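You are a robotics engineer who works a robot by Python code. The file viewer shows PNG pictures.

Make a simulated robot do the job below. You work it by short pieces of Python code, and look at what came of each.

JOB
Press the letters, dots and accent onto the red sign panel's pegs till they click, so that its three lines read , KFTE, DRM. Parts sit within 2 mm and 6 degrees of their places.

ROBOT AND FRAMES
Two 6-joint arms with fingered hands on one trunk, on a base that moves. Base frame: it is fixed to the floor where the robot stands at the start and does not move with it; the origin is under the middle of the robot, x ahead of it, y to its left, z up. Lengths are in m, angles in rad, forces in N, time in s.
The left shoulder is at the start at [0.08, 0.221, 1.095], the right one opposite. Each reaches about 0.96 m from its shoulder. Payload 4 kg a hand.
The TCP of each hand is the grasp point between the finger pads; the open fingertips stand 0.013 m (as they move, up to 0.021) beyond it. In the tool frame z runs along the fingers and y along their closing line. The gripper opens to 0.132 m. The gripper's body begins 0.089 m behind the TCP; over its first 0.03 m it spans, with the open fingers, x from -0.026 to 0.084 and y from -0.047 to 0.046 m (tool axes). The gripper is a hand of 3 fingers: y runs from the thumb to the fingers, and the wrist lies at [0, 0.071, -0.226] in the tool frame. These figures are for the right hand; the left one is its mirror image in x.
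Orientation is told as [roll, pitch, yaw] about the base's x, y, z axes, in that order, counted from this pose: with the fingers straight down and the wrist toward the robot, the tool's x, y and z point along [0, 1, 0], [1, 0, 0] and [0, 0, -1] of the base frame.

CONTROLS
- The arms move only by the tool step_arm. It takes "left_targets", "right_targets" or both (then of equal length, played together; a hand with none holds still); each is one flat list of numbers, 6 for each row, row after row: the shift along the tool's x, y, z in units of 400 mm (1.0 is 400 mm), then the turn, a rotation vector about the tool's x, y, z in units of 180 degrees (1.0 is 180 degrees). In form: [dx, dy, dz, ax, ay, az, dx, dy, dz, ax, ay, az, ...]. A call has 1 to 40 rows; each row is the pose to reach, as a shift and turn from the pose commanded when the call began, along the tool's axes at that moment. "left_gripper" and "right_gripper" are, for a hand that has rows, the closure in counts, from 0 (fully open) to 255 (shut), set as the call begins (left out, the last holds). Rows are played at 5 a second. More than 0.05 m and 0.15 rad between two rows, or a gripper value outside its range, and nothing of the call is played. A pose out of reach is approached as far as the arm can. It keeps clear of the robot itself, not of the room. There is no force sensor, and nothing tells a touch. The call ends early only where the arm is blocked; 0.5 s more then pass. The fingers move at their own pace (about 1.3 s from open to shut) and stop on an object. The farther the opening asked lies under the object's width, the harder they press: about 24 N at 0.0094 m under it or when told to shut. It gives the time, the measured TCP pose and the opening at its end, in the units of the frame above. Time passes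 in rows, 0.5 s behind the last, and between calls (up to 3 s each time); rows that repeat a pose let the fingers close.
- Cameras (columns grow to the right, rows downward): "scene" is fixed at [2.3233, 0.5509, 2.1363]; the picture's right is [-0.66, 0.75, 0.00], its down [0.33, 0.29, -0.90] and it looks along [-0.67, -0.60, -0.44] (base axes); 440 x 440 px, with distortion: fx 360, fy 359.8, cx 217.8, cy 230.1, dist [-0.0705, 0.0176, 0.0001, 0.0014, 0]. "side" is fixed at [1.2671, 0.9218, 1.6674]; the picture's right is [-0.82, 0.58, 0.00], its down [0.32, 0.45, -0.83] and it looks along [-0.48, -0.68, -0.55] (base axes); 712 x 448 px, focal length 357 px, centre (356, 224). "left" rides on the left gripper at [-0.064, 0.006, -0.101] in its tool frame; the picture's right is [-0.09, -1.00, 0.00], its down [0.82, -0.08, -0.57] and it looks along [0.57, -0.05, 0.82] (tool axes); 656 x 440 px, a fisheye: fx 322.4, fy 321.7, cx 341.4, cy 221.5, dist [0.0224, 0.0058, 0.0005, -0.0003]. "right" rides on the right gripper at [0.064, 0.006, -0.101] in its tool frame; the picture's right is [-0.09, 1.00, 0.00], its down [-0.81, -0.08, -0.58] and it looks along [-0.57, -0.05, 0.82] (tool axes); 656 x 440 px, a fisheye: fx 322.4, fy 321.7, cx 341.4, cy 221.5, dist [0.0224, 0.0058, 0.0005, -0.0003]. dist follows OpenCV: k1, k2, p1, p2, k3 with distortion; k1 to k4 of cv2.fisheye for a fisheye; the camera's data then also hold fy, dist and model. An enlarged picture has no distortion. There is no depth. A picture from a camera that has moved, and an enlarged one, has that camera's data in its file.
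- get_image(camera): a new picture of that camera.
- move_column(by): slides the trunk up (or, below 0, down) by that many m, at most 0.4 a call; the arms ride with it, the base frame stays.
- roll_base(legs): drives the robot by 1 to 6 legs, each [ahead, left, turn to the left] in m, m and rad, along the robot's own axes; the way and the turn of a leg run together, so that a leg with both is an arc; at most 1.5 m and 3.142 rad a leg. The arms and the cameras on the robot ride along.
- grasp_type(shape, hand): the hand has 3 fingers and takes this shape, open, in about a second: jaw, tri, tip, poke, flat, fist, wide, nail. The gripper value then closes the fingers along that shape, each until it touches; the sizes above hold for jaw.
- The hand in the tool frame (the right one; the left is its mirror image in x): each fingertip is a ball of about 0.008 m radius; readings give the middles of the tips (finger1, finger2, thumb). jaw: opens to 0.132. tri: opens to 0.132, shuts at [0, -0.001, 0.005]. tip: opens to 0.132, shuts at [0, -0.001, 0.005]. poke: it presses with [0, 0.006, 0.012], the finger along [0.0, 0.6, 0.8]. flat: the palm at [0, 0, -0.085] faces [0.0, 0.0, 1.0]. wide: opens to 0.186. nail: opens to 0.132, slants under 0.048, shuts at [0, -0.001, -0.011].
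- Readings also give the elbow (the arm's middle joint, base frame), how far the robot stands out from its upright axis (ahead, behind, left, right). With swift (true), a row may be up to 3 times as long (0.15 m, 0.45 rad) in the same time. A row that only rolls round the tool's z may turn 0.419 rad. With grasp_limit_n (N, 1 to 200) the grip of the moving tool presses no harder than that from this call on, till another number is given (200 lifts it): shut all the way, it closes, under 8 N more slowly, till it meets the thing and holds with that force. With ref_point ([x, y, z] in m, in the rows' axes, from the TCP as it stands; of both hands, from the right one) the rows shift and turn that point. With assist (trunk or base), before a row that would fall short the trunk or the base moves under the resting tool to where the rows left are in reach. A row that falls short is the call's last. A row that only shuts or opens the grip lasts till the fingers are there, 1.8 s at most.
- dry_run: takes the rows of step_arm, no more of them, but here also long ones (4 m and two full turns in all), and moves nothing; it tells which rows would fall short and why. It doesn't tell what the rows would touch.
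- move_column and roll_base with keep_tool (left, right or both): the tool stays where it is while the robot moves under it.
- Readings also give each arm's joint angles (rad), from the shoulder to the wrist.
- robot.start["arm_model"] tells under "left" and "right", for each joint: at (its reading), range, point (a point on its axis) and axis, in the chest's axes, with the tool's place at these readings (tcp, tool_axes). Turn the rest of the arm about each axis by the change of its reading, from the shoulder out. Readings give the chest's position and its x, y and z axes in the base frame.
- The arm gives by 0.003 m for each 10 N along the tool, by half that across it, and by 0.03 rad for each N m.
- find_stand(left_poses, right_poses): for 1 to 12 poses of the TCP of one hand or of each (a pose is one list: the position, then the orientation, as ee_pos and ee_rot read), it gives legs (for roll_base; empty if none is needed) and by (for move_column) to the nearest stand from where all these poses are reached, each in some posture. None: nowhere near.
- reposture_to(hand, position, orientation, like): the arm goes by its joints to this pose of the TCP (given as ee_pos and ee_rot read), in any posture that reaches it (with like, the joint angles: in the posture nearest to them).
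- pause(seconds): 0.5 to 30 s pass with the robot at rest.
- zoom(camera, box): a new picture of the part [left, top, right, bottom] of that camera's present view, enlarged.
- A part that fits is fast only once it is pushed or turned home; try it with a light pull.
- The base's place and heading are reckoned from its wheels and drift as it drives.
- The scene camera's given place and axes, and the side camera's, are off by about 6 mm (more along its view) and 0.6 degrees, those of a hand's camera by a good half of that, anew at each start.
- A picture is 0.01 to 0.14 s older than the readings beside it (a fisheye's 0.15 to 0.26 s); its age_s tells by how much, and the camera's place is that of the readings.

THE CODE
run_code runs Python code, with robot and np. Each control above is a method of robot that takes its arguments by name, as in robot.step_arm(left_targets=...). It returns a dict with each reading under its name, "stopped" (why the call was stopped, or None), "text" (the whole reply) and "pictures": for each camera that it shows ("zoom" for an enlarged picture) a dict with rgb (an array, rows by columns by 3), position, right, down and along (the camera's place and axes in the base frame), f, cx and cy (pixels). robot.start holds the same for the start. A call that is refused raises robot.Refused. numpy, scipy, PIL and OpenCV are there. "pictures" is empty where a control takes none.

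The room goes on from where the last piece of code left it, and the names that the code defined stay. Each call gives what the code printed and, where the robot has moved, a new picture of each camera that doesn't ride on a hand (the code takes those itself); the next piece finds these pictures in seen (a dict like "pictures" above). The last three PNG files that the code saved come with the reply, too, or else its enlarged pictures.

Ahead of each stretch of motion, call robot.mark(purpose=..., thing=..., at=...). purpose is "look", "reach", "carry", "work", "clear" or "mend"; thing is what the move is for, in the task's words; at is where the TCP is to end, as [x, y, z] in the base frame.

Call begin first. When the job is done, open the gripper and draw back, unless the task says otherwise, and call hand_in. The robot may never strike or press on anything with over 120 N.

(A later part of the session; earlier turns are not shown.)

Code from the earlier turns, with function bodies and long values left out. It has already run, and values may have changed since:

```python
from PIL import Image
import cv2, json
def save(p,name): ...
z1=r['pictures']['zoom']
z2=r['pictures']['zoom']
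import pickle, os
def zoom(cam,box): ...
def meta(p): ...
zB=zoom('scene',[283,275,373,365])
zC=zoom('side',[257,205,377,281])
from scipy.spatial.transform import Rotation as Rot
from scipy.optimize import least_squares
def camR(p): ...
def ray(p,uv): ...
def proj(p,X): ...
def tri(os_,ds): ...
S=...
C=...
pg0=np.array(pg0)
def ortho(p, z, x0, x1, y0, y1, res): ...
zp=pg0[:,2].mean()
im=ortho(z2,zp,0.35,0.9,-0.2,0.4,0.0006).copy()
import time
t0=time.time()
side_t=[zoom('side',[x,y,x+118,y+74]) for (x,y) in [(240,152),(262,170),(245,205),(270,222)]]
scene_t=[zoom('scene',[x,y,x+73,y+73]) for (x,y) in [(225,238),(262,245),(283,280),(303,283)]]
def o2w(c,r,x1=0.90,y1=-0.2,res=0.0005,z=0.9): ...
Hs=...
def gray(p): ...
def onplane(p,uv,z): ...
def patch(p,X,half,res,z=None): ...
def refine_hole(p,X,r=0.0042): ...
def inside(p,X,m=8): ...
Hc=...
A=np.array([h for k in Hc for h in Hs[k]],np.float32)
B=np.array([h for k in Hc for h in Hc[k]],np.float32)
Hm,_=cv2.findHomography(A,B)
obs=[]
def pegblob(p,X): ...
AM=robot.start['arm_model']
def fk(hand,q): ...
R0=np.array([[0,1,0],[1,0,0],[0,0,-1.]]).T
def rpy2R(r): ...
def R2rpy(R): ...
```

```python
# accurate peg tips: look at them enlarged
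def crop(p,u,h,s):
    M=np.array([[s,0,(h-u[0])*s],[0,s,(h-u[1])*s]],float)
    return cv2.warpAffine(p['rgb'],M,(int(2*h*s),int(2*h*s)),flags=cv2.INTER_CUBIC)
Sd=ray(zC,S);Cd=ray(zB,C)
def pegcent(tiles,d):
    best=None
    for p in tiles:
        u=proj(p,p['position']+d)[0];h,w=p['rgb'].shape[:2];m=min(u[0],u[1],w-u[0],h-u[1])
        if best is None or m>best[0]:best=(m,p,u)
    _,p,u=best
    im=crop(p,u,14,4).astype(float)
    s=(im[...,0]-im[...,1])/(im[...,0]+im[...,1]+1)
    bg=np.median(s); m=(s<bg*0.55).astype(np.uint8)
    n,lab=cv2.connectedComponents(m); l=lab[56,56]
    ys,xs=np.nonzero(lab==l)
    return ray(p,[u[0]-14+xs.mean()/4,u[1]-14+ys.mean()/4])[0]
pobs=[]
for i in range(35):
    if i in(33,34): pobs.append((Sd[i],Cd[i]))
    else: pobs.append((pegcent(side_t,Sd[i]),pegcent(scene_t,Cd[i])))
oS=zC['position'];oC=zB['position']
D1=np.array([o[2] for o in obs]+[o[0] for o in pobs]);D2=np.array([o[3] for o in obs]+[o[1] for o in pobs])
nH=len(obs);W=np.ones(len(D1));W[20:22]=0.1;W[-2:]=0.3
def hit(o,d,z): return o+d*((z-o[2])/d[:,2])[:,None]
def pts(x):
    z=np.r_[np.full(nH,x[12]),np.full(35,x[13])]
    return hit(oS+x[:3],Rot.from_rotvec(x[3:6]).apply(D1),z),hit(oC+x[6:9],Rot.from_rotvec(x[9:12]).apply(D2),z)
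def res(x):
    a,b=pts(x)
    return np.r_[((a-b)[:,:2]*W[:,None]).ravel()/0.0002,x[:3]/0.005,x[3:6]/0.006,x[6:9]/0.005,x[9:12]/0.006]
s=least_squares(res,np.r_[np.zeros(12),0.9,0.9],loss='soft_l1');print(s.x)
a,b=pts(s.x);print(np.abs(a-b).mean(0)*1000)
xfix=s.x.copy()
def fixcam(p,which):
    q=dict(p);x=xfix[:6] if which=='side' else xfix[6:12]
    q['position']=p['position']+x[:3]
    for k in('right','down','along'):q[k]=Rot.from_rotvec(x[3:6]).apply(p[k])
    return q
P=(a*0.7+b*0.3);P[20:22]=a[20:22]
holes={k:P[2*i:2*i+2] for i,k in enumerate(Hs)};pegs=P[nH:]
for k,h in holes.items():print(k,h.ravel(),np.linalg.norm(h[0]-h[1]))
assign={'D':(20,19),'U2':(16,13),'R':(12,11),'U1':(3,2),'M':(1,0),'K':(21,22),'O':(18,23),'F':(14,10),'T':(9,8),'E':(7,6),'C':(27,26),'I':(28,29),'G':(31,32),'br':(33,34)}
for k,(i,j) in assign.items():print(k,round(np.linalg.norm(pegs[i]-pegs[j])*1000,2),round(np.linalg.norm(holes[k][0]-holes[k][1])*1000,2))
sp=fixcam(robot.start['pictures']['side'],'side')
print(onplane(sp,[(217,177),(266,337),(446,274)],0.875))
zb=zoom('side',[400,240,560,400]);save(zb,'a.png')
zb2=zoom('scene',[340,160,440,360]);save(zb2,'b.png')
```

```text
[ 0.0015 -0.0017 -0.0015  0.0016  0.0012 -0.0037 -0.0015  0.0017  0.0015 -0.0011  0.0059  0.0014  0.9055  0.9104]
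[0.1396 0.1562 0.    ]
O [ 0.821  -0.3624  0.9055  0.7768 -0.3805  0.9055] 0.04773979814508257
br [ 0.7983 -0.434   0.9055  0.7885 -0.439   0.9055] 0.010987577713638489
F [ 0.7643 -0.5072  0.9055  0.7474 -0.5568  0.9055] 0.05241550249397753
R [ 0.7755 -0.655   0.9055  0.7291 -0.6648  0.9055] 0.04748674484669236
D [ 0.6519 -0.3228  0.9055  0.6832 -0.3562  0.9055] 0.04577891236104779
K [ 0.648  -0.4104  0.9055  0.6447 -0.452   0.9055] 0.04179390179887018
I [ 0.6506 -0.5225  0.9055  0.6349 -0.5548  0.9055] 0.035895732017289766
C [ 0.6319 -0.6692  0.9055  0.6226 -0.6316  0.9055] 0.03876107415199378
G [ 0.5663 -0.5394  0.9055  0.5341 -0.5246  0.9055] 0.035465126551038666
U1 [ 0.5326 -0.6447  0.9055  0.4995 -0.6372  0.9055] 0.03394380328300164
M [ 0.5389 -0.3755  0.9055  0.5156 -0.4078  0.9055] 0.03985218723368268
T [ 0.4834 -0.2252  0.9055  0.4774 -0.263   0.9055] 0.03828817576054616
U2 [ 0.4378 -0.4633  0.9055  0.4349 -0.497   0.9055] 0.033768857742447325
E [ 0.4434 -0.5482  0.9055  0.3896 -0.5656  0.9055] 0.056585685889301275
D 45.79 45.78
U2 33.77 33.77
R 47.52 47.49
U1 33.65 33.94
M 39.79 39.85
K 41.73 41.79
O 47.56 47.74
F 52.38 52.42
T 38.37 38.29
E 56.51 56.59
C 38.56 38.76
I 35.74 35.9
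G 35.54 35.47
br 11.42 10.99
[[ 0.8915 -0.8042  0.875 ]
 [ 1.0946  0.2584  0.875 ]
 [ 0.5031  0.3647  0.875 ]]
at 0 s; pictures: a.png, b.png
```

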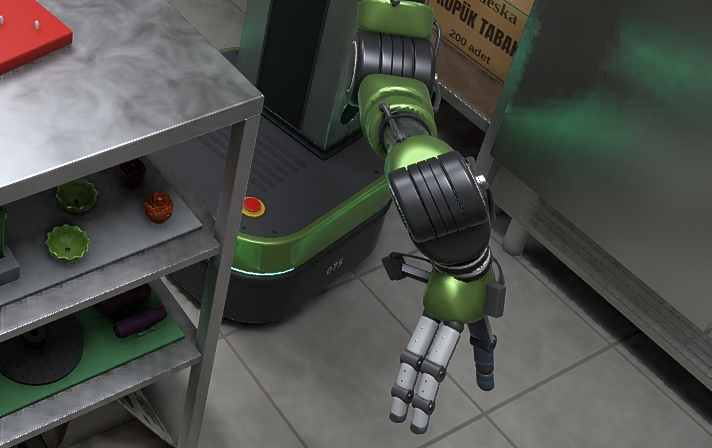

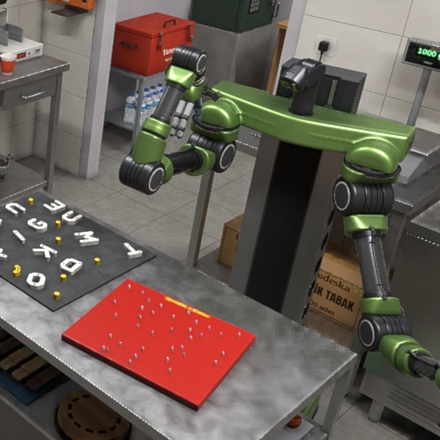

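```python
zb_=fixcam(zb,'side')
for z in(0.02,0.2,0.25,0.3):
    print(z,onplane(zb_,[(250,322),(320,300),(265,276),(232,270),(340,240),(388,195),(252,206)],z)[:,:2].round(3).tolist())
zr=zoom('right',[200,0,520,200]);save(zr,'a.png');print(meta(zr))
# letter masks in a top view, from the side camera
st=[fixcam(p,'side') for p in side_t];sc=[fixcam(p,'scene') for p in scene_t]
zL=xfix[12]
from scipy import ndimage as ndi
def R2(a): return np.array([[np.cos(a),-np.sin(a)],[np.sin(a),np.cos(a)]])
def ang(v): return np.arctan2(v[1],v[0])
def wrap(a): return (a+np.pi)%(2*np.pi)-np.pi
rot={};outl={}
canvas=np.zeros((1000,1100,3),np.uint8);canvas[:]=(150,30,30)
def w2c(X): X=np.atleast_2d(X);return np.c_[(0.21-X[:,1])/0.0004,(1.0-X[:,0])/0.0004]
for k,(i,j) in assign.items():
    h=holes[k];c=h.mean(0)
    im,XX,YY=patch(st[0],c,0.06,0.0002)
    g=im[...,1].astype(float)
    m=g>(195 if k!='br' else 180)
    m=ndi.binary_opening(m,iterations=3)
    lab,n=ndi.label(m);d=np.hypot(XX-h[0][0],YY-h[0][1]);l=np.bincount(lab[(d<0.005)&m]).argmax()
    m=(lab==l)|(d<0.0038)|(np.hypot(XX-h[1][0],YY-h[1][1])<0.0038)
    cs,_=cv2.findContours(m.astype(np.uint8),cv2.RETR_LIST,cv2.CHAIN_APPROX_NONE)
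    rot[k]=wrap(ang(pegs[j]-pegs[i])-ang(h[1]-h[0]))
    outl[k]=[np.c_[XX[q[:,0,1],q[:,0,0]],YY[q[:,0,1],q[:,0,0]]] for q in cs if len(q)>30]
    tc=(pegs[i]+pegs[j])[:2]/2
    cv2.fillPoly(canvas,[w2c((o-c[:2])@R2(rot[k]).T+tc).round().astype(np.int32) for o in outl[k]],(240,240,240))
    print(k,np.degrees(rot[k]).round(1))
for i,x in enumerate(pegs):
    u=w2c(x)[0].astype(int);cv2.circle(canvas,tuple(map(int,u)),7,(0,0,0),-1);cv2.putText(canvas,str(i),(int(u[0])+8,int(u[1])),0,0.5,(0,255,0),1)
for i in(4,5,15,17,24,25,30):
    u=w2c(pegs[i])[0].astype(int);cv2.circle(canvas,tuple(map(int,u)),19,(255,220,0),2)
Image.fromarray(canvas).save('b.png')
```

```text
0.02 [[0.183, 0.203], [0.034, 0.248], [0.078, 0.146], [0.122, 0.097], [-0.119, 0.173], [-0.305, 0.153], [-0.039, 0.002]]
0.2 [[0.302, 0.282], [0.169, 0.322], [0.209, 0.23], [0.247, 0.187], [0.033, 0.255], [-0.133, 0.237], [0.104, 0.102]]
0.25 [[0.335, 0.304], [0.206, 0.342], [0.245, 0.254], [0.282, 0.212], [0.075, 0.278], [-0.085, 0.26], [0.144, 0.13]]
0.3 [[0.368, 0.325], [0.244, 0.362], [0.281, 0.277], [0.317, 0.237], [0.117, 0.3], [-0.038, 0.283], [0.184, 0.158]]
{'position': array([ 0.2376, -0.1854,  1.3203]), 'right': array([ 0.9957, -0.093 ,  0.0002]), 'down': array([-0.076 , -0.8131,  0.5771]), 'along': array([-0.0534, -0.5745, -0.8167]), 'f': 507.2, 'cx': 281.9, 'cy': 577.2, 'age_s': 0.199}
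D -2.0
U2 3.7
R 140.7
U1 101.3
M 34.6
K 93.3
O 156.4
F 74.0
T -61.1
E 13.6
C 109.4
I 114.6
G 95.6
br -117.0
at 0 s; pictures: a.png, b.png
```

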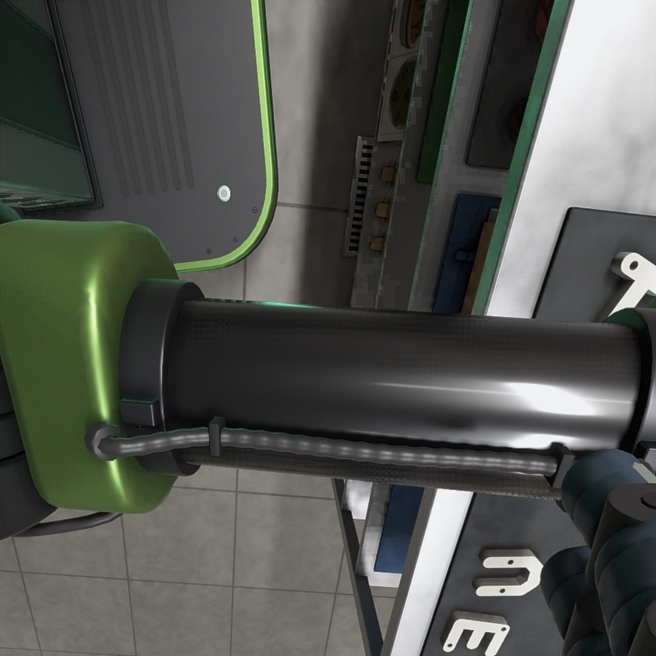

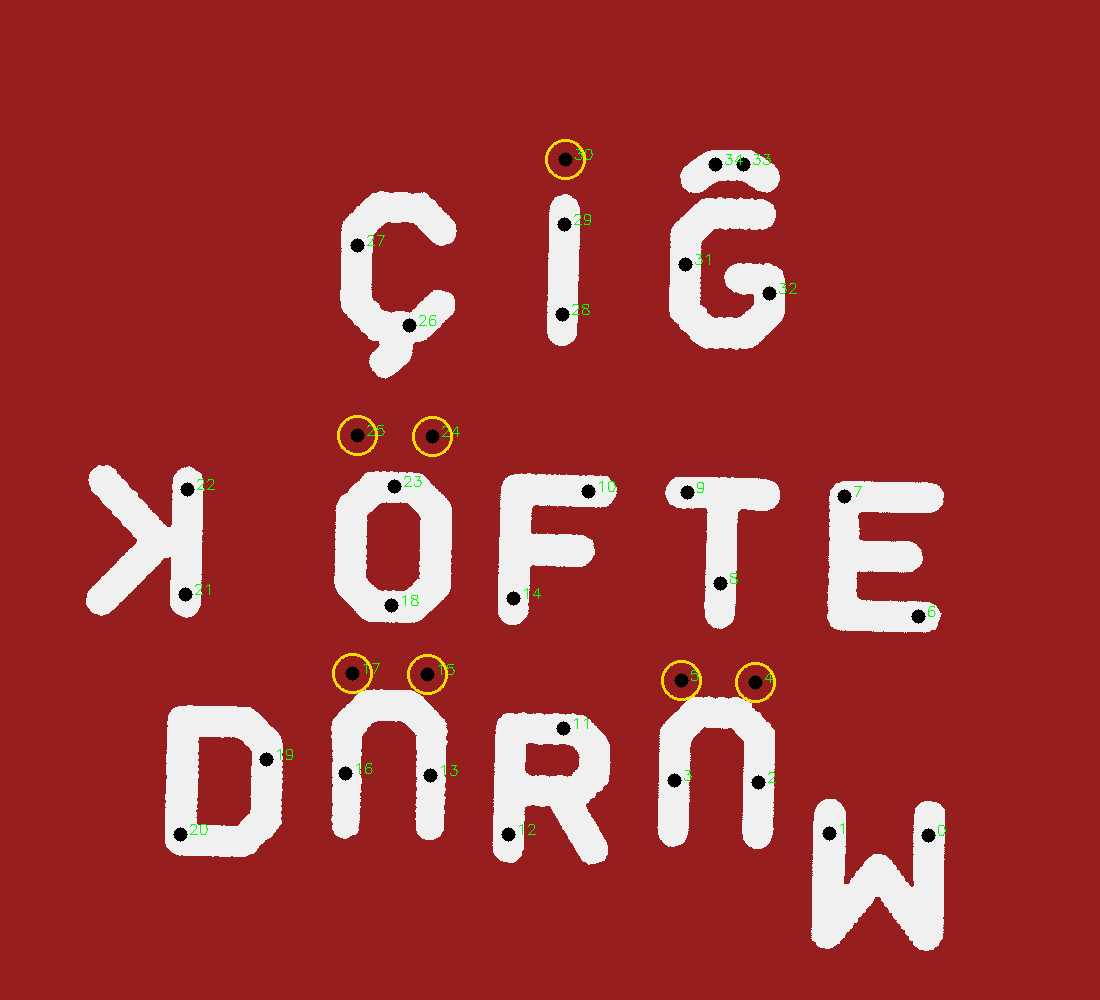

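```python
for k in('K','U1','U2','M','br','O','I'):
    assign[k]=assign[k][::-1]
for k,(i,j) in assign.items():
    h=holes[k];rot[k]=wrap(ang(pegs[j]-pegs[i])-ang(h[1]-h[0]));print(k,np.degrees(rot[k]).round(1),end='; ')
print()
for z in (0.2,0.25): print(onplane(zr,[(265,5),(277,190),(262,240),(215,268),(180,273)],z)[:,:2].round(3).tolist())
print('table edge',onplane(zr,[(562,0),(487,310),(432,490),(392,650)],0.875))
zl=zoom('side',[470,320,560,400]);Image.fromarray(zl['rgb']).resize((1068,672),Image.LANCZOS).save('a.png')
zl2=zoom('side',[350,60,440,135]);Image.fromarray(zl2['rgb']).resize((1068,672),Image.LANCZOS).save('b.png')
ims=[crop(st[0],u,40,6) for u in[(199,363),(274,165),(522,400)]]
Image.fromarray(np.hstack(ims)).save('c.png')
```

```text
D -2.0; U2 -176.3; R 140.7; U1 -78.7; M -145.4; K -86.7; O -23.6; F 74.0; T -61.1; E 13.6; C 109.4; I -65.4; G 95.6; br 63.0; 
[[0.237, 0.079], [0.233, -0.143], [0.198, -0.214], [0.105, -0.249], [0.037, -0.251]]
[[0.237, 0.067], [0.233, -0.145], [0.2, -0.212], [0.111, -0.246], [0.046, -0.248]]
table edge [[ 0.4138 -0.0949  0.875 ]
 [ 0.3923 -0.2584  0.875 ]
 [ 0.3613 -0.4101  0.875 ]
 [ 0.3297 -0.6171  0.875 ]]
at 0 s; pictures: a.png, b.png, c.png
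```

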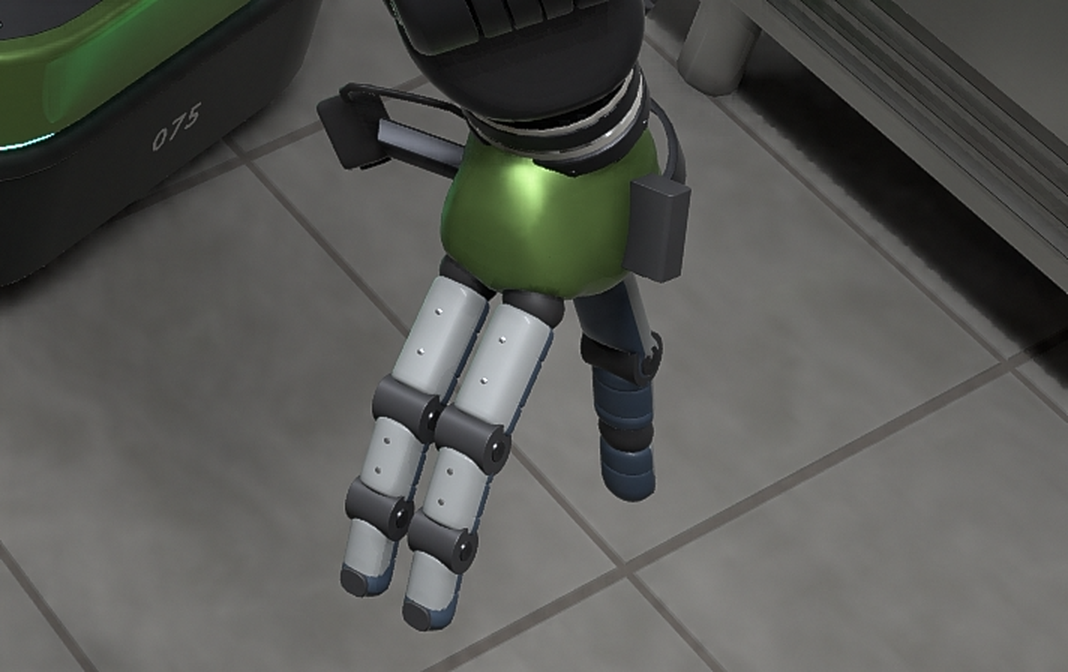

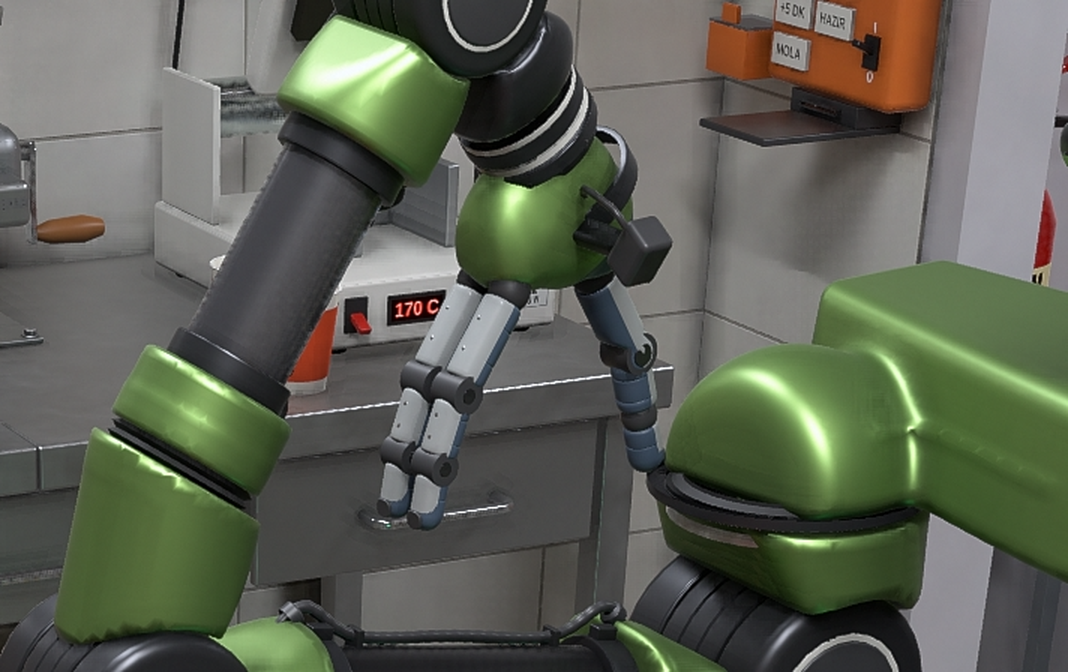

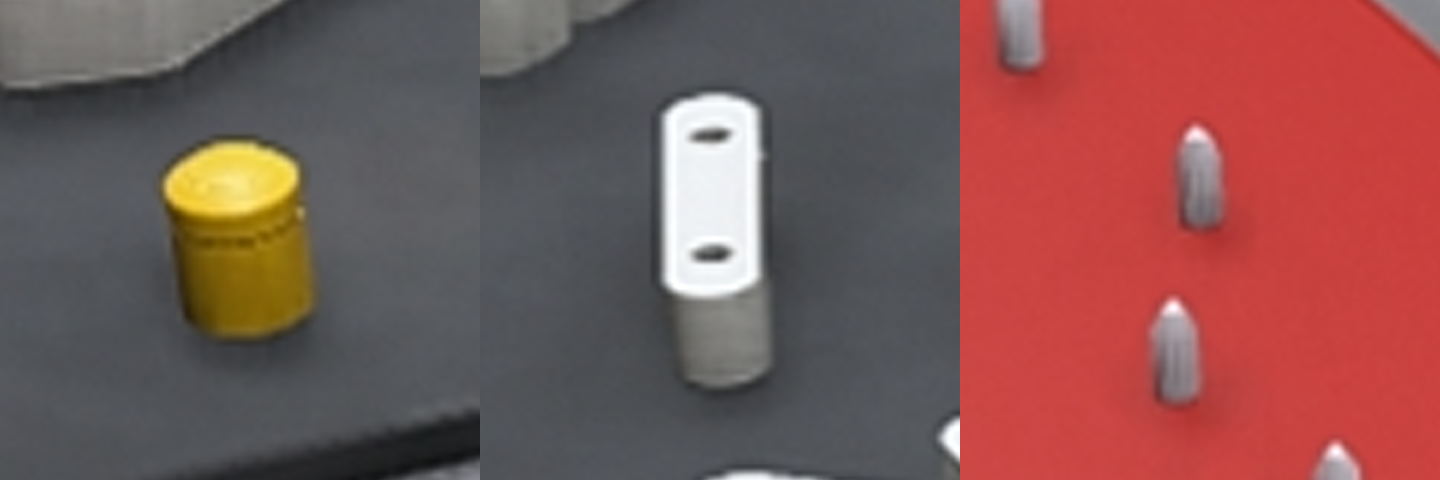

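```python
def height(p,utop,ubot,ztop):
    X=onplane(p,[utop],ztop)[0]
    f=lambda h: proj(p,X-[0,0,h[0]])[0]-ubot
    return least_squares(f,[0.01]).x[0]
print('letter',height(st[0],(274-40+(713-480)/6,165-40+295/6),np.array((274-40+(722-480)/6,165-40+385/6)),zL))
print('dot',height(st[0],(199-40+233/6,363-40+218/6),np.array((199-40+246/6,363-40+338/6)),zL))
print('peg',height(st[0],(522-40+(1197-960)/6,400-40+124/6),np.array((522-40+(1202-960)/6,400-40+218/6)),0.916))
SK={
'D':[[(-17,-24),(-17,24),(6,24),(17,13),(17,-13),(6,-24),(-17,-24)]],
'O':[[(-7,24),(7,24),(17,14),(17,-14),(7,-24),(-7,-24),(-17,-14),(-17,14),(-7,24)]],
'U':[[(-17,24),(-17,-14),(-7,-24),(7,-24),(17,-14),(17,24)]],
'C':[[(17,14),(7,24),(-7,24),(-17,14),(-17,-14),(-7,-24),(7,-24),(17,-14)],[(0,-24),(0,-33),(-5,-38)]],
'G':[[(13,24),(-7,24),(-17,14),(-17,-14),(-7,-24),(7,-24),(17,-14),(17,-2),(4,-2)]],
'K':[[(-17,-24),(-17,24)],[(17,24),(-6,0),(17,-24)],[(-17,0),(-6,0)]],
'F':[[(-17,-24),(-17,24),(17,24)],[(-17,0),(9,0)]],
'E':[[(17,-24),(-17,-24),(-17,24),(17,24)],[(-17,0),(9,0)]],
'T':[[(-17,24),(17,24)],[(0,24),(0,-24)]],
'I':[[(0,24),(0,-24)]],
'M':[[(-20,-24),(-20,24),(0,-3),(20,24),(20,-24)]],
'R':[[(-17,-24),(-17,24),(8,24),(17,16),(17,7),(8,-1),(-17,-1)],[(3,-1),(17,-24)]],
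'br':[[(-14,3),(-6,-3),(6,-3),(14,3)]]}
# panel frame from the pegs
pa=np.mean([ang(pegs[a]-pegs[b]) for a,b in[(20,0),(17,4),(16,2)]][1:2])-np.pi/2
print('panel angle',np.degrees(pa))
def uv2w(a): # letter frame (u right, v up) -> world, for a letter whose up points along angle a
    return np.array([[np.sin(a),np.cos(a)],[-np.cos(a),np.sin(a)]])
PU=(pegs[:,:2]-pegs[28,:2])@uv2w(pa)*1000
print(PU.round(1))
# show upright letters from the side camera
tiles=[]
for k,(i,j) in assign.items():
    h=holes[k];a=pa-rot[k];c=h.mean(0)
    g=np.arange(-55,55,0.4)/1000;U,V=np.meshgrid(g,-g)
    XY=np.c_[U.ravel(),V.ravel()]@uv2w(a).T+c[:2]
    uv=proj(st[0],np.c_[XY,np.full(len(XY),zL)]).reshape(U.shape+(2,)).astype(np.float32)
    tiles.append(cv2.remap(st[0]['rgb'],uv[...,0],uv[...,1],cv2.INTER_CUBIC))
tiles.append(tiles[0]*0)
Image.fromarray(np.vstack([np.hstack(tiles[i*5:i*5+5]) for i in range(3)])).save('a.png')
```

```text
letter 0.013042611293106248
dot 0.015821104077231526
peg 0.012189977008769037
panel angle -1.2360429760308325
[[ 151.  -205.4]
 [ 111.2 -205.4]
 [  82.4 -185.6]
 [  48.7 -185.5]
 [  80.6 -145.5]
 [  50.8 -145.4]
 [ 145.  -118. ]
 [ 114.4  -70.5]
 [  65.5 -106.2]
 [  51.7  -70.4]
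 [  11.8  -70.5]
 [   3.8 -165.7]
 [ -17.1 -208.4]
 [ -48.9 -185.6]
 [ -17.1 -114.2]
 [ -50.8 -145.5]
 [ -82.6 -185.7]
 [ -80.7 -145.5]
 [ -65.8 -118.1]
 [-114.5 -180.6]
 [-148.3 -211.5]
 [-148.3 -115.2]
 [-148.3  -73.4]
 [ -65.7  -70.5]
 [ -50.8  -50.1]
 [ -80.7  -50.2]
 [ -60.8   -6. ]
 [ -82.7   25.8]
 [   0.     0. ]
 [  -0.    35.7]
 [  -0.1   62.1]
 [  48.7   20.9]
 [  82.5   10. ]
 [  71.2   61.4]
 [  59.8   61.1]]
at 0 s; pictures: a.png
```

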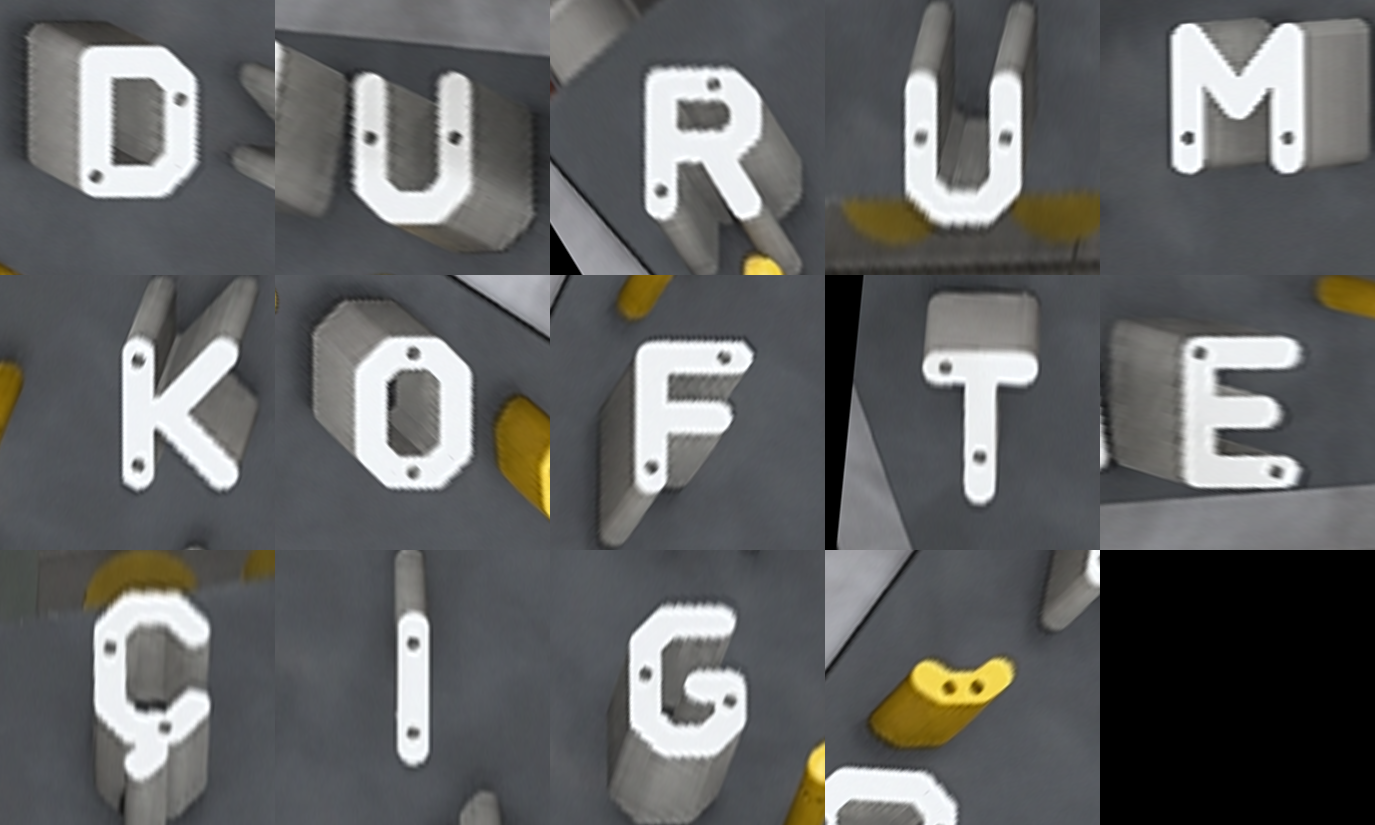

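```python
WR=np.array([0,0.0707,-0.2256])
def fkq(hand,q6):
    q=np.array([q6[0],q6[1],0,q6[2],q6[3],q6[4],q6[5]]);return fk(hand,q)
# analytic IK (elbow down), vectorised
class Arm:
    def __init__(s,hand):
        s.h=hand;m=AM[hand];s.rng=np.array(m['range'])[[0,1,3,4,5,6]]
        s.sg=1 if hand=='left' else -1
        p,R,pts=fkq(hand,np.zeros(6));s.p0,s.R0,s.pts=p,R,pts
        s.w0=p+R@WR
        ax=[]
        for i in range(6):
            q=np.zeros(6);q[i]=1e-5;_,R1,_=fkq(hand,q);ax.append(Rot.from_matrix(R1@R.T).as_rotvec()/1e-5)
        s.ax=np.array(ax)
for h in('left','right'):
    a=Arm(h);print(h,a.pts.round(4).tolist(),a.w0,a.ax.round(3).tolist(),a.R0.round(3).tolist(),sep='\n')
sp_=sp
print('counter',onplane(sp_,[(562,200),(712,270),(650,176),(497,172),(575,192)],0.9))
print('floor',onplane(sp_,[(532,325),(640,448),(420,425),(290,447)],0.0))
dots0=onplane(st[0],np.array([(396,707),(572,601),(944,526),(802,364),(916,264),(873,111),(162,346)])/2,zL+0.003);print(dots0)
```

```text
left
[[0.0766, 0.2198, 0.1042], [0.0768, 0.2198, 0.0006], [0.0772, 0.22, -0.1119], [0.1158, 0.2202, -0.3743], [0.0782, 0.2203, -0.4838], [0.0789, 0.2205, -0.7164], [0.0791, 0.2206, -0.7864]]
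[ 0.0789  0.2205 -0.7164]
[[-0.003, -0.001, 1.0], [-0.0, -1.0, -0.001], [-0.0, -1.0, -0.001], [-0.003, -0.001, 1.0], [-0.0, -1.0, -0.001], [-0.003, -0.001, 1.0]]
[[0.0, 0.764, 0.645], [1.0, -0.001, 0.001], [0.001, 0.645, -0.764]]
right
[[0.0766, -0.2219, 0.1038], [0.0769, -0.2218, 0.0002], [0.0772, -0.2218, -0.1122], [0.1159, -0.2215, -0.3746], [0.0782, -0.2214, -0.4842], [0.0789, -0.2211, -0.7168], [0.0791, -0.2211, -0.7867]]
[ 0.0789 -0.2211 -0.7167]
[[0.003, 0.001, -1.0], [-0.0, -1.0, -0.001], [-0.0, -1.0, -0.001], [0.003, 0.001, -1.0], [-0.0, -1.0, -0.001], [0.003, 0.001, -1.0]]
[[0.0, 0.764, 0.645], [1.0, -0.001, 0.001], [0.001, 0.645, -0.764]]
counter [[-0.2458  0.3415  0.9   ]
 [-0.1962  0.8725  0.9   ]
 [-0.8305  0.4646  0.9   ]
 [-0.2558  0.0017  0.9   ]
 [-0.3649  0.3365  0.9   ]]
floor [[-0.4192  0.3595  0.    ]
 [-0.1794  1.0227 -0.    ]
 [ 0.531   0.3961  0.    ]
 [ 1.0576  0.136   0.    ]]
[[ 0.8198 -0.2901  0.9085]
 [ 0.7389 -0.3208  0.9085]
 [ 0.6043 -0.2922  0.9085]
 [ 0.5832 -0.4362  0.9085]
 [ 0.502  -0.4883  0.9085]
 [ 0.4398 -0.6322  0.9085]
 [ 0.7795 -0.5943  0.9085]]
at 0 s; pictures: none, as the robot has not moved
```

```python
def Rz(a): c,s=np.cos(a),np.sin(a);return np.array([[c,-s,0],[s,c,0],[0,0,1.]])
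def Ry(a): c,s=np.cos(a),np.sin(a);return np.array([[c,0,s],[0,1,0],[-s,0,c]])
RT0=np.array([[0,0.766,0.6428],[1,0,0],[0,0.6428,-0.766]])
L1=np.hypot(0.039,0.3745);a1=np.arctan2(0.039,0.3745);L2=np.hypot(0.037,0.342);a2=np.arctan2(-0.037,0.342)
LO=np.array([-1.8675,-1.15192,0.03491,-2.86234,-2.00713,-3.00197]);HI=np.array([1.8675,2.16421,2.56563,2.86234,2.00713,3.00197])
def ik(hand,stand,p,R,flip=False):
    sg=1 if hand=='left' else -1
    bx,by,th,zc=stand
    Rc=Rz(th);w=Rc.T@(p+R@WR-np.array([bx,by,zc]))-np.array([0.0768,0.221*sg,0])
    az=np.arctan2(w[1],w[0]);r=np.hypot(w[0],w[1]);d=np.hypot(r,w[2])
    c=(d*d-L1*L1-L2*L2)/(2*L1*L2)
    if abs(c)>1: return None
    e=np.arccos(c);q2=np.arctan2(r,-w[2])-np.arctan2(L2*np.sin(e),L1+L2*np.cos(e))-a1;q4=e+a1-a2
    M=(Rz(az)@Ry(-(q2+q4))).T@Rc.T@R@RT0.T   # = Rz(a) Ry(b) Rz(c)
    b=np.arccos(np.clip(M[2,2],-1,1));A=np.arctan2(M[1,2],M[0,2]);Cc=np.arctan2(M[2,1],-M[2,0])
    if flip: b=-b;A=wrap(A+np.pi);Cc=wrap(Cc+np.pi)
    return np.array([sg*az,q2,q4,sg*A,-b,sg*Cc])
def Ryaw(psi): return Rz(psi)@R0
for h in('left','right'):
    print(ik(h,(0.0032,0.0008,0.001,1.095),np.array(robot.start[h+'_ee_pos']),rpy2R(robot.start[h+'_ee_rot']),h=='right'),robot.start[h+'_joint angles'])
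def margin(q):
    if q is None: return -1
    return min((q-LO).min(),(HI-q).min(),(q[2]-0.45)*0.7,(-q[4]-0.2))
ctr={'C':(-65.8,17.9),'I':(0,17.9),'G':(65.8,17.9),'br':(65.6,64.2),'K':(-131.5,-94.3),'O':(-65.8,-94.3),'F':(0,-94.3),'T':(65.7,-94.3),'E':(131.2,-94.3),'D':(-131.5,-187.7),'U2':(-65.8,-187.7),'R':(0,-187.7),'U1':(65.6,-187.7),'M':(131.2,-187.7)}
# (direction of the fingers in panel frame deg: 90 left, -90 right, 0 top, 180 bottom ; grasp centre u,v ; width)
GO={'D':[(90,0,0,46),(-90,0,0,46),(0,-5.5,0,60),(180,-5.5,0,60)],'U1':[(90,0,2,46),(-90,0,2,46)],'U2':[(90,0,2,46),(-90,0,2,46)],
'R':[(90,0,11,46),(180,0,0,60)],'M':[(90,0,-5,52),(-90,0,-5,52),(180,0,-10,40)],'K':[(90,-8,0,28),(-90,-3,0,40)],'O':[(90,0,0,46),(-90,0,0,46),(0,0,0,60),(180,0,0,60)],
'F':[(0,1,12,36),(90,-5,10,34)],'T':[(90,0,-7,12),(-90,0,-7,12)],'E':[(0,0,0,60),(180,0,0,60)],'C':[(90,-17,0,12),(-90,0,0,46)],'G':[(90,0,-3,46),(0,3,0,60),(180,0,0,60)],'I':[(90,0,0,12),(-90,0,0,12)],'br':[(0,0,0,16),(180,0,-2,13)]}
def tasks(k,g):
    i,j=assign[k];pl=pegs[28,:2]+uv2w(pa)@(np.array(ctr[k])+g[1:3])/1000
    pk=holes[k].mean(0)[:2]+R2(-rot[k])@(pl-(pegs[i]+pegs[j])[:2]/2)
    return pk,wrap(pa+np.radians(g[0])-rot[k]),pl,wrap(pa+np.radians(g[0]))
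def mg(hand,stand,xy,psi):
    return min(margin(ik(hand,stand,np.r_[xy,z],Ryaw(psi))) for z in(0.905,0.945))
def standxy(th,ys,gap=0.04):
    n=np.array([np.cos(-0.168),np.sin(-0.168)]);ph=th+0.168
    sup=0.14*abs(np.cos(ph))+0.15*abs(np.sin(ph))+0.10
    e=np.array([0.43+0.17*ys,ys]);return e-n*(sup+gap)
out=[]
ZS=[1.2,1.25,1.3,1.35,1.4,1.45,1.5,1.55]
for hand,sg in(('right',-1),('left',1)):
  for thd in(0,20,35,50,65):
    th=-0.168-sg*np.radians(thd)
    for ys in np.arange(-0.36,-0.1,0.04):
        yb=ys-sg*(0.221*np.cos(np.radians(thd))-0.08*np.sin(np.radians(thd)))
        b=standxy(th,yb);T=np.zeros((len(ZS),len(GO)))
        for zi,zc in enumerate(ZS):
            s_=(b[0],b[1],th,zc)
            for ki,k in enumerate(GO):
                T[zi,ki]=max(min(mg(hand,s_,*t[:2]),mg(hand,s_,*t[2:])) for t in[tasks(k,g) for g in GO[k]])
        zi=T.min(1).argmax()
        out.append((T.min(1).max(),T.max(0).min(),hand,thd,round(ys,2),b.round(3),ZS[zi],[k for k,t in zip(GO,T[zi]) if t<0.05]))
out.sort(key=lambda o:(len(o[-1]),-o[0]))
for o in out[:25]:print(o)
```

```text
[ 0.7107  0.649   1.3421 -0.529  -2.0054 -0.8105] [0.716, 0.649, 0.0, 1.354, -0.531, -2.012, -0.82]
[ 0.1284  1.5783  2.127   0.0853  1.8806 -0.0722] [0.134, 1.585, 0.0, 2.136, 0.089, 1.871, -0.077]
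(np.float64(-0.3007111571843111), np.float64(-0.03714651449796771), 'left', 50, np.float64(-0.24), array([ 0.035, -0.263]), 1.35, ['U1', 'M', 'K', 'F', 'T', 'E', 'I'])
(np.float64(-0.21314052712959786), np.float64(-0.09238099196809868), 'left', 65, np.float64(-0.2), array([ 0.062, -0.165]), 1.4, ['D', 'U1', 'R', 'M', 'K', 'F', 'T', 'E'])
(np.float64(-0.274269216399627), np.float64(-0.08665157380176502), 'right', 50, np.float64(-0.2), array([ 0.07 , -0.062]), 1.35, ['U1', 'R', 'M', 'K', 'F', 'T', 'E', 'G', 'br'])
(np.float64(-0.3506129846158599), np.float64(-0.08056421934066593), 'left', 50, np.float64(-0.2), array([ 0.042, -0.223]), 1.3, ['U1', 'M', 'K', 'F', 'T', 'E', 'G', 'I', 'br'])
(np.float64(-0.379372539246587), np.float64(-0.153694754382238), 'right', 50, np.float64(-0.24), array([ 0.063, -0.102]), 1.3, ['U1', 'U2', 'R', 'M', 'K', 'F', 'T', 'E', 'I'])
(np.float64(-0.2456408353259789), np.float64(-0.13482686468009386), 'left', 65, np.float64(-0.24), array([ 0.055, -0.205]), 1.4, ['D', 'U1', 'R', 'M', 'K', 'O', 'F', 'T', 'E', 'I'])
(np.float64(-0.4067071268878659), np.float64(-0.07088894855623451), 'left', 35, np.float64(-0.24), array([ 0.03 , -0.318]), 1.25, ['U1', 'U2', 'R', 'M', 'K', 'F', 'T', 'E', 'G', 'I'])
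(np.float64(-0.4067546357757754), np.float64(-0.07090385409485922), 'right', 35, np.float64(-0.24), array([ 0.076, -0.048]), 1.25, ['U1', 'U2', 'R', 'M', 'K', 'F', 'T', 'E', 'G', 'I'])
(np.float64(-0.8132982668442175), np.float64(-0.6799957737033573), 'right', 35, np.float64(-0.28), array([ 0.069, -0.088]), 1.3, ['D', 'U1', 'U2', 'R', 'M', 'K', 'F', 'T', 'C', 'I'])
(np.float64(-0.8133864335890166), np.float64(-0.680043403716009), 'left', 35, np.float64(-0.28), array([ 0.024, -0.358]), 1.3, ['D', 'U1', 'U2', 'R', 'M', 'K', 'F', 'T', 'C', 'I'])
(np.float64(-1.0), np.float64(-1.0), 'left', 0, np.float64(-0.12), array([ 0.096, -0.294]), 1.2, ['U1', 'U2', 'R', 'M', 'K', 'F', 'T', 'E', 'G', 'br'])
(np.float64(-0.34535670736655977), np.float64(-0.12010753241630745), 'left', 65, np.float64(-0.16), array([ 0.069, -0.125]), 1.3, ['D', 'U1', 'U2', 'M', 'K', 'F', 'T', 'E', 'G', 'I', 'br'])
(np.float64(-0.38327599238157584), np.float64(-0.12352750509491406), 'left', 35, np.float64(-0.2), array([ 0.037, -0.278]), 1.25, ['U1', 'U2', 'R', 'M', 'K', 'F', 'T', 'E', 'G', 'I', 'br'])
(np.float64(-0.3832848749172926), np.float64(-0.1237434828933246), 'right', 35, np.float64(-0.2), array([ 0.083, -0.008]), 1.25, ['U1', 'U2', 'R', 'M', 'K', 'F', 'T', 'E', 'G', 'I', 'br'])
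(np.float64(-0.3839527749978897), np.float64(-0.16187358764879667), 'left', 50, np.float64(-0.16), array([ 0.049, -0.183]), 1.25, ['U1', 'U2', 'R', 'M', 'K', 'F', 'T', 'E', 'G', 'I', 'br'])
(np.float64(-0.3861363066381469), np.float64(-0.1628472552984368), 'right', 50, np.float64(-0.16), array([ 0.076, -0.022]), 1.25, ['U1', 'U2', 'R', 'M', 'K', 'F', 'T', 'E', 'G', 'I', 'br'])
(np.float64(-0.4579523944167536), np.float64(-0.1734065288113722), 'left', 65, np.float64(-0.28), array([ 0.048, -0.245]), 1.3, ['D', 'U1', 'U2', 'R', 'M', 'K', 'O', 'F', 'T', 'E', 'I'])
(np.float64(-0.49707584588133624), np.float64(-0.11125829892021866), 'left', 50, np.float64(-0.28), array([ 0.029, -0.303]), 1.25, ['D', 'U1', 'U2', 'R', 'M', 'K', 'F', 'T', 'E', 'G', 'I'])
(np.float64(-0.5009742910758321), np.float64(-0.10018247138985892), 'right', 50, np.float64(-0.28), array([ 0.056, -0.142]), 1.25, ['D', 'U1', 'U2', 'R', 'M', 'K', 'F', 'T', 'E', 'G', 'I'])
(np.float64(-0.7974864938902106), np.float64(-0.5877193176739275), 'left', 20, np.float64(-0.24), array([ 0.04 , -0.366]), 1.25, ['U1', 'U2', 'R', 'M', 'K', 'F', 'T', 'E', 'C', 'G', 'I'])
(np.float64(-0.8791728117806366), np.float64(-0.5838235135231806), 'right', 20, np.float64(-0.24), array([ 0.102, -0.006]), 1.2, ['D', 'U1', 'U2', 'R', 'M', 'K', 'F', 'T', 'E', 'G', 'I'])
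(np.float64(-1.0), np.float64(-1.0), 'right', 0, np.float64(-0.16), array([0.164, 0.108]), 1.2, ['U1', 'U2', 'R', 'M', 'K', 'F', 'T', 'E', 'G', 'I', 'br'])
(np.float64(-1.0), np.float64(-1.0), 'right', 0, np.float64(-0.12), array([0.171, 0.148]), 1.2, ['U1', 'U2', 'R', 'M', 'K', 'F', 'T', 'E', 'G', 'I', 'br'])
(np.float64(-1.0), np.float64(-1.0), 'right', 20, np.float64(-0.16), array([0.115, 0.074]), 1.2, ['U1', 'U2', 'R', 'M', 'K', 'F', 'T', 'E', 'G', 'I', 'br'])
(np.float64(-1.0), np.float64(-1.0), 'right', 20, np.float64(-0.12), array([0.122, 0.114]), 1.2, ['U1', 'U2', 'R', 'M', 'K', 'F', 'T', 'E', 'G', 'I', 'br'])
at 0 s; pictures: none, as the robot has not moved
```

```python
def mg2(q):
    if q is None: return -1
    return min((q-LO).min(),(HI-q).min(),(q[2]-0.40)*0.7,(abs(q[4])-0.15))
print('yaw 0..180 in 10 deg steps')
for zc in(1.15,1.25,1.35,1.45,1.55):
    print('zc',zc)
    for r in(0.2,0.3,0.4,0.45,0.5,0.55,0.6,0.65,0.7,0.75):
        s=''
        for y in range(0,181,10):
            m=min(mg2(ik('right',(-0.0768,0.221,0,zc),np.array([r,0,z]),Ryaw(np.radians(y)))) for z in(0.905,0.93))
            m2=min(mg2(ik('right',(-0.0768,0.221,0,zc),np.array([r,0,z]),Ryaw(np.radians(y)),True)) for z in(0.905,0.93))
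            s+='#' if m>0.05 else('+' if m>0 else ('f' if m2>0.05 else '.'))
        print('  ',r,'\t',s)
```

```text
yaw 0..180 in 10 deg steps
zc 1.15
   0.2 	 ...................
   0.3 	 ...................
   0.4 	 ...................
   0.45 	 ...................
   0.5 	 ................+..
   0.55 	 .............++##..
   0.6 	 ............+####..
   0.65 	 ..........+######..
   0.7 	 ........+########+.
   0.75 	 .............####+.
zc 1.25
   0.2 	 ...................
   0.3 	 ...................
   0.4 	 ..............+##..
   0.45 	 .............+###..
   0.5 	 ............+####..
   0.55 	 ...........+#####+.
   0.6 	 ..........+######+.
   0.65 	 .........########+.
   0.7 	 .........########+.
   0.75 	 .............+####.
zc 1.35
   0.2 	 ...................
   0.3 	 ...........+#####+.
   0.4 	 ...........######+.
   0.45 	 ..........+######+.
   0.5 	 ..........#######+.
   0.55 	 .........+#######+.
   0.6 	 ........+########+.
   0.65 	 .......###########.
   0.7 	 ...........#######.
   0.75 	 .................+.
zc 1.45
   0.2 	 .........+########.
   0.3 	 .........+########.
   0.4 	 .........#########.
   0.45 	 ........+#########.
   0.5 	 ........##########.
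   0.55 	 .......###########.
   0.6 	 ......############.
   0.65 	 ..........+#######.
   0.7 	 ...............+##.
   0.75 	 ...................
zc 1.55
   0.2 	 .......+##########.
   0.3 	 .......+##########.
   0.4 	 ......+###########.
   0.45 	 ......############.
   0.5 	 ....+#############.
   0.55 	 .......###########.
   0.6 	 ...........+######.
   0.65 	 .................+.
   0.7 	 ...................
   0.75 	 ...................
at 0 s; pictures: none, as the robot has not moved
```

```python
def mgs(sh,zc,xy,psi):
    # shoulder at sh, first joint unrestricted
    az=ang(xy-sh)
    st_=np.r_[sh-R2(az)@np.array([0.0768,-0.221]),az,zc]
    return min(mg2(ik('right',st_,np.r_[xy,z],Ryaw(psi))) for z in(0.905,0.93))
YS=np.arange(-0.6,0.21,0.05);ZS=np.arange(1.15,1.586,0.04)
for sb in(0.13,):
  print('setback',sb,'ys',YS.round(2))
  for k in GO:
    for g in GO[k]:
        t=tasks(k,g);s='';s2=''
        for ys in YS:
            sh=np.array([0.43+0.17*ys-sb,ys])
            m=np.array([[mgs(sh,zc,*t[:2]),mgs(sh,zc,*t[2:])] for zc in ZS])
            ok=np.nonzero(m.min(1)>0.02)[0]
            s+=('%x-%x '%(ok[0],ok[-1]) if len(ok) else (' c  ' if m.max(0).min()>0.02 else (' p  ' if m[:,0].max()>0.02 else (' l  ' if m[:,1].max()>0.02 else ' .  '))))
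        print('%3s %4d pick %4d '%(k,g[0],np.degrees(t[1])),s)
print(ZS)
```

```text
setback 0.13 ys [-0.6  -0.55 -0.5  -0.45 -0.4  -0.35 -0.3  -0.25 -0.2  -0.15 -0.1  -0.05  0.    0.05  0.1   0.15  0.2 ]
  D   90 pick   90   p   p   p   p   p   p   p   p  9-a a-a a-a a-a 9-a 9-a 8-a 7-a 6-a 
  D  -90 pick  -89   p   p   p   c  6-7 7-9 8-a 9-a 9-a a-a a-a a-a a-a  l   l   l   l  
  D    0 pick    0   .   .   .   .   .   .   .   .   .   .   .   .   p   .   .   p   .  
  D  180 pick -179   p   p   p  2-3  c   l   l  3-a 2-a 2-a 2-a 2-a 2-a 3-a  p   p  5-9 
 U1   90 pick  167   .   .   p   p  9-9 9-a 9-a 9-a 9-a 9-a 8-a 7-9 6-7  c   l   l   l  
 U1  -90 pick  -12   l   l   l   l   l   l   l   l  a-a 9-9  l   l   l   l   l   l   .  
 U2   90 pick  -94   p   p   p   p   p   .   .   l   l   l   l   l   l   l   l   l   l  
 U2  -90 pick   85   .   p   c   c  6-9 5-a 5-a 4-a 3-a 4-a 4-a 5-a 6-a 7-a 8-a 9-a  c  
  R   90 pick  -51   p   p   .   .   .   l   l   l   l   l   l   l   l   l   l   l   l  
  R  180 pick   38   p   c   c  8-9 7-8 7-8 6-7 4-6 3-5 2-3  l   l   .   l   l   l   l  
  M   90 pick -125   p   p   p  9-9 9-a 9-a 9-a 9-a 8-a 9-a 9-a a-a a-a a-a 9-a 8-8  l  
  M  -90 pick   54   l   l   l   l   l   l  a-a 9-a 8-a 7-a 8-a 9-a a-a a-a a-a  p  a-a 
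  M  180 pick  -35   c   l   l   l   l   l   l   l   l   .   .   l   l   l   l   l   l  
  K   90 pick  175   p   p   p   p   .   p   p   p   p  8-8 8-9 8-a 8-a 8-a 7-9 7-7  c  
  K  -90 pick   -4   .   .   .   .   l   l   l   l   l   l  a-a  l   l   l   l   l   l  
  O   90 pick  112   p   p   p   p   p   p   p  7-7 8-8 8-a 8-a 8-a 7-a 7-9 6-8 5-7 4-5 
  O  -90 pick  -67   p   p   p   c   c   c  8-9 9-9  l   l   l   l   l   l   l   l   l  
  O    0 pick   22   .   .   .   .   .   .   .   .   .   .   p   p   p   p   .   .   .  
  O  180 pick -157   .   p   p  0-3 0-6 0-8 0-9 0-a 0-a 0-a 0-a 2-a 8-9  p   p  4-4  l  
  F    0 pick  -75   p   p   p   p   p   p   .   p   .   .   .   .   .   .   .   .   .  
  F   90 pick   14   .   .   .   .   .   .   .   l   l   l   l   l   l   l   l   l   l  
  T   90 pick  149   p   p   p   p   p  7-7 8-9 8-a 8-a  l  7-a 6-a 5-a 5-a 4-a 3-a 2-a 
  T  -90 pick  -30   p   c   c   c   l   l   l   l   l   l   l   l   l   l   l   l   l  
  E    0 pick  -14   .   .   .   .   .   .   .   .   .   .   p   p   p   p   .   .   .  
  E  180 pick  165   c  7-7  l  7-a 6-a 5-a 4-a 4-a 8-a  p   p  5-a 1-a 1-9 0-7 0-4  l  
  C   90 pick  -20   .   .   .   .   .   .   .   .   .   l   l   l   l   l   l   l   l  
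  C  -90 pick  159   p   p   .   p   p   p  0-3 0-5 0-6 0-7 1-8 2-7 3-5  l   l   l   l  
  G   90 pick   -6   .   .   .   .   .   .   .   l   l   l   c  9-9 8-8 6-6  l   l   l  
  G    0 pick  -96   p   p   p   p   p   p   .   .   .   .   p   p   .   .   .   .   .  
  G  180 pick   83   p   p   p   c   c  5-7 4-8 3-9 3-a 7-a  p   p  9-a 2-a 0-8 0-6 0-3 
  I   90 pick  154   p   p   p   p   p   .   .   p  4-5 5-6 5-8 5-8 4-9 4-8 3-6 2-2  l  
  I  -90 pick  -25   .   .   .   .   .   l   l   l   l   l   l   l   l   l   l   l   l  
 br    0 pick  -64   p   p   p   p   p   p   .   .   .   .   .   .   .   .   .   .   .  
 br  180 pick  115   p   p   p   p  1-2 1-5 0-6 0-8 0-8 7-9  p   p  9-9 2-8 0-7 0-4  l  
[1.15 1.19 1.23 1.27 1.31 1.35 1.39 1.43 1.47 1.51 1.55]
at 0 s; pictures: none, as the robot has not moved
```

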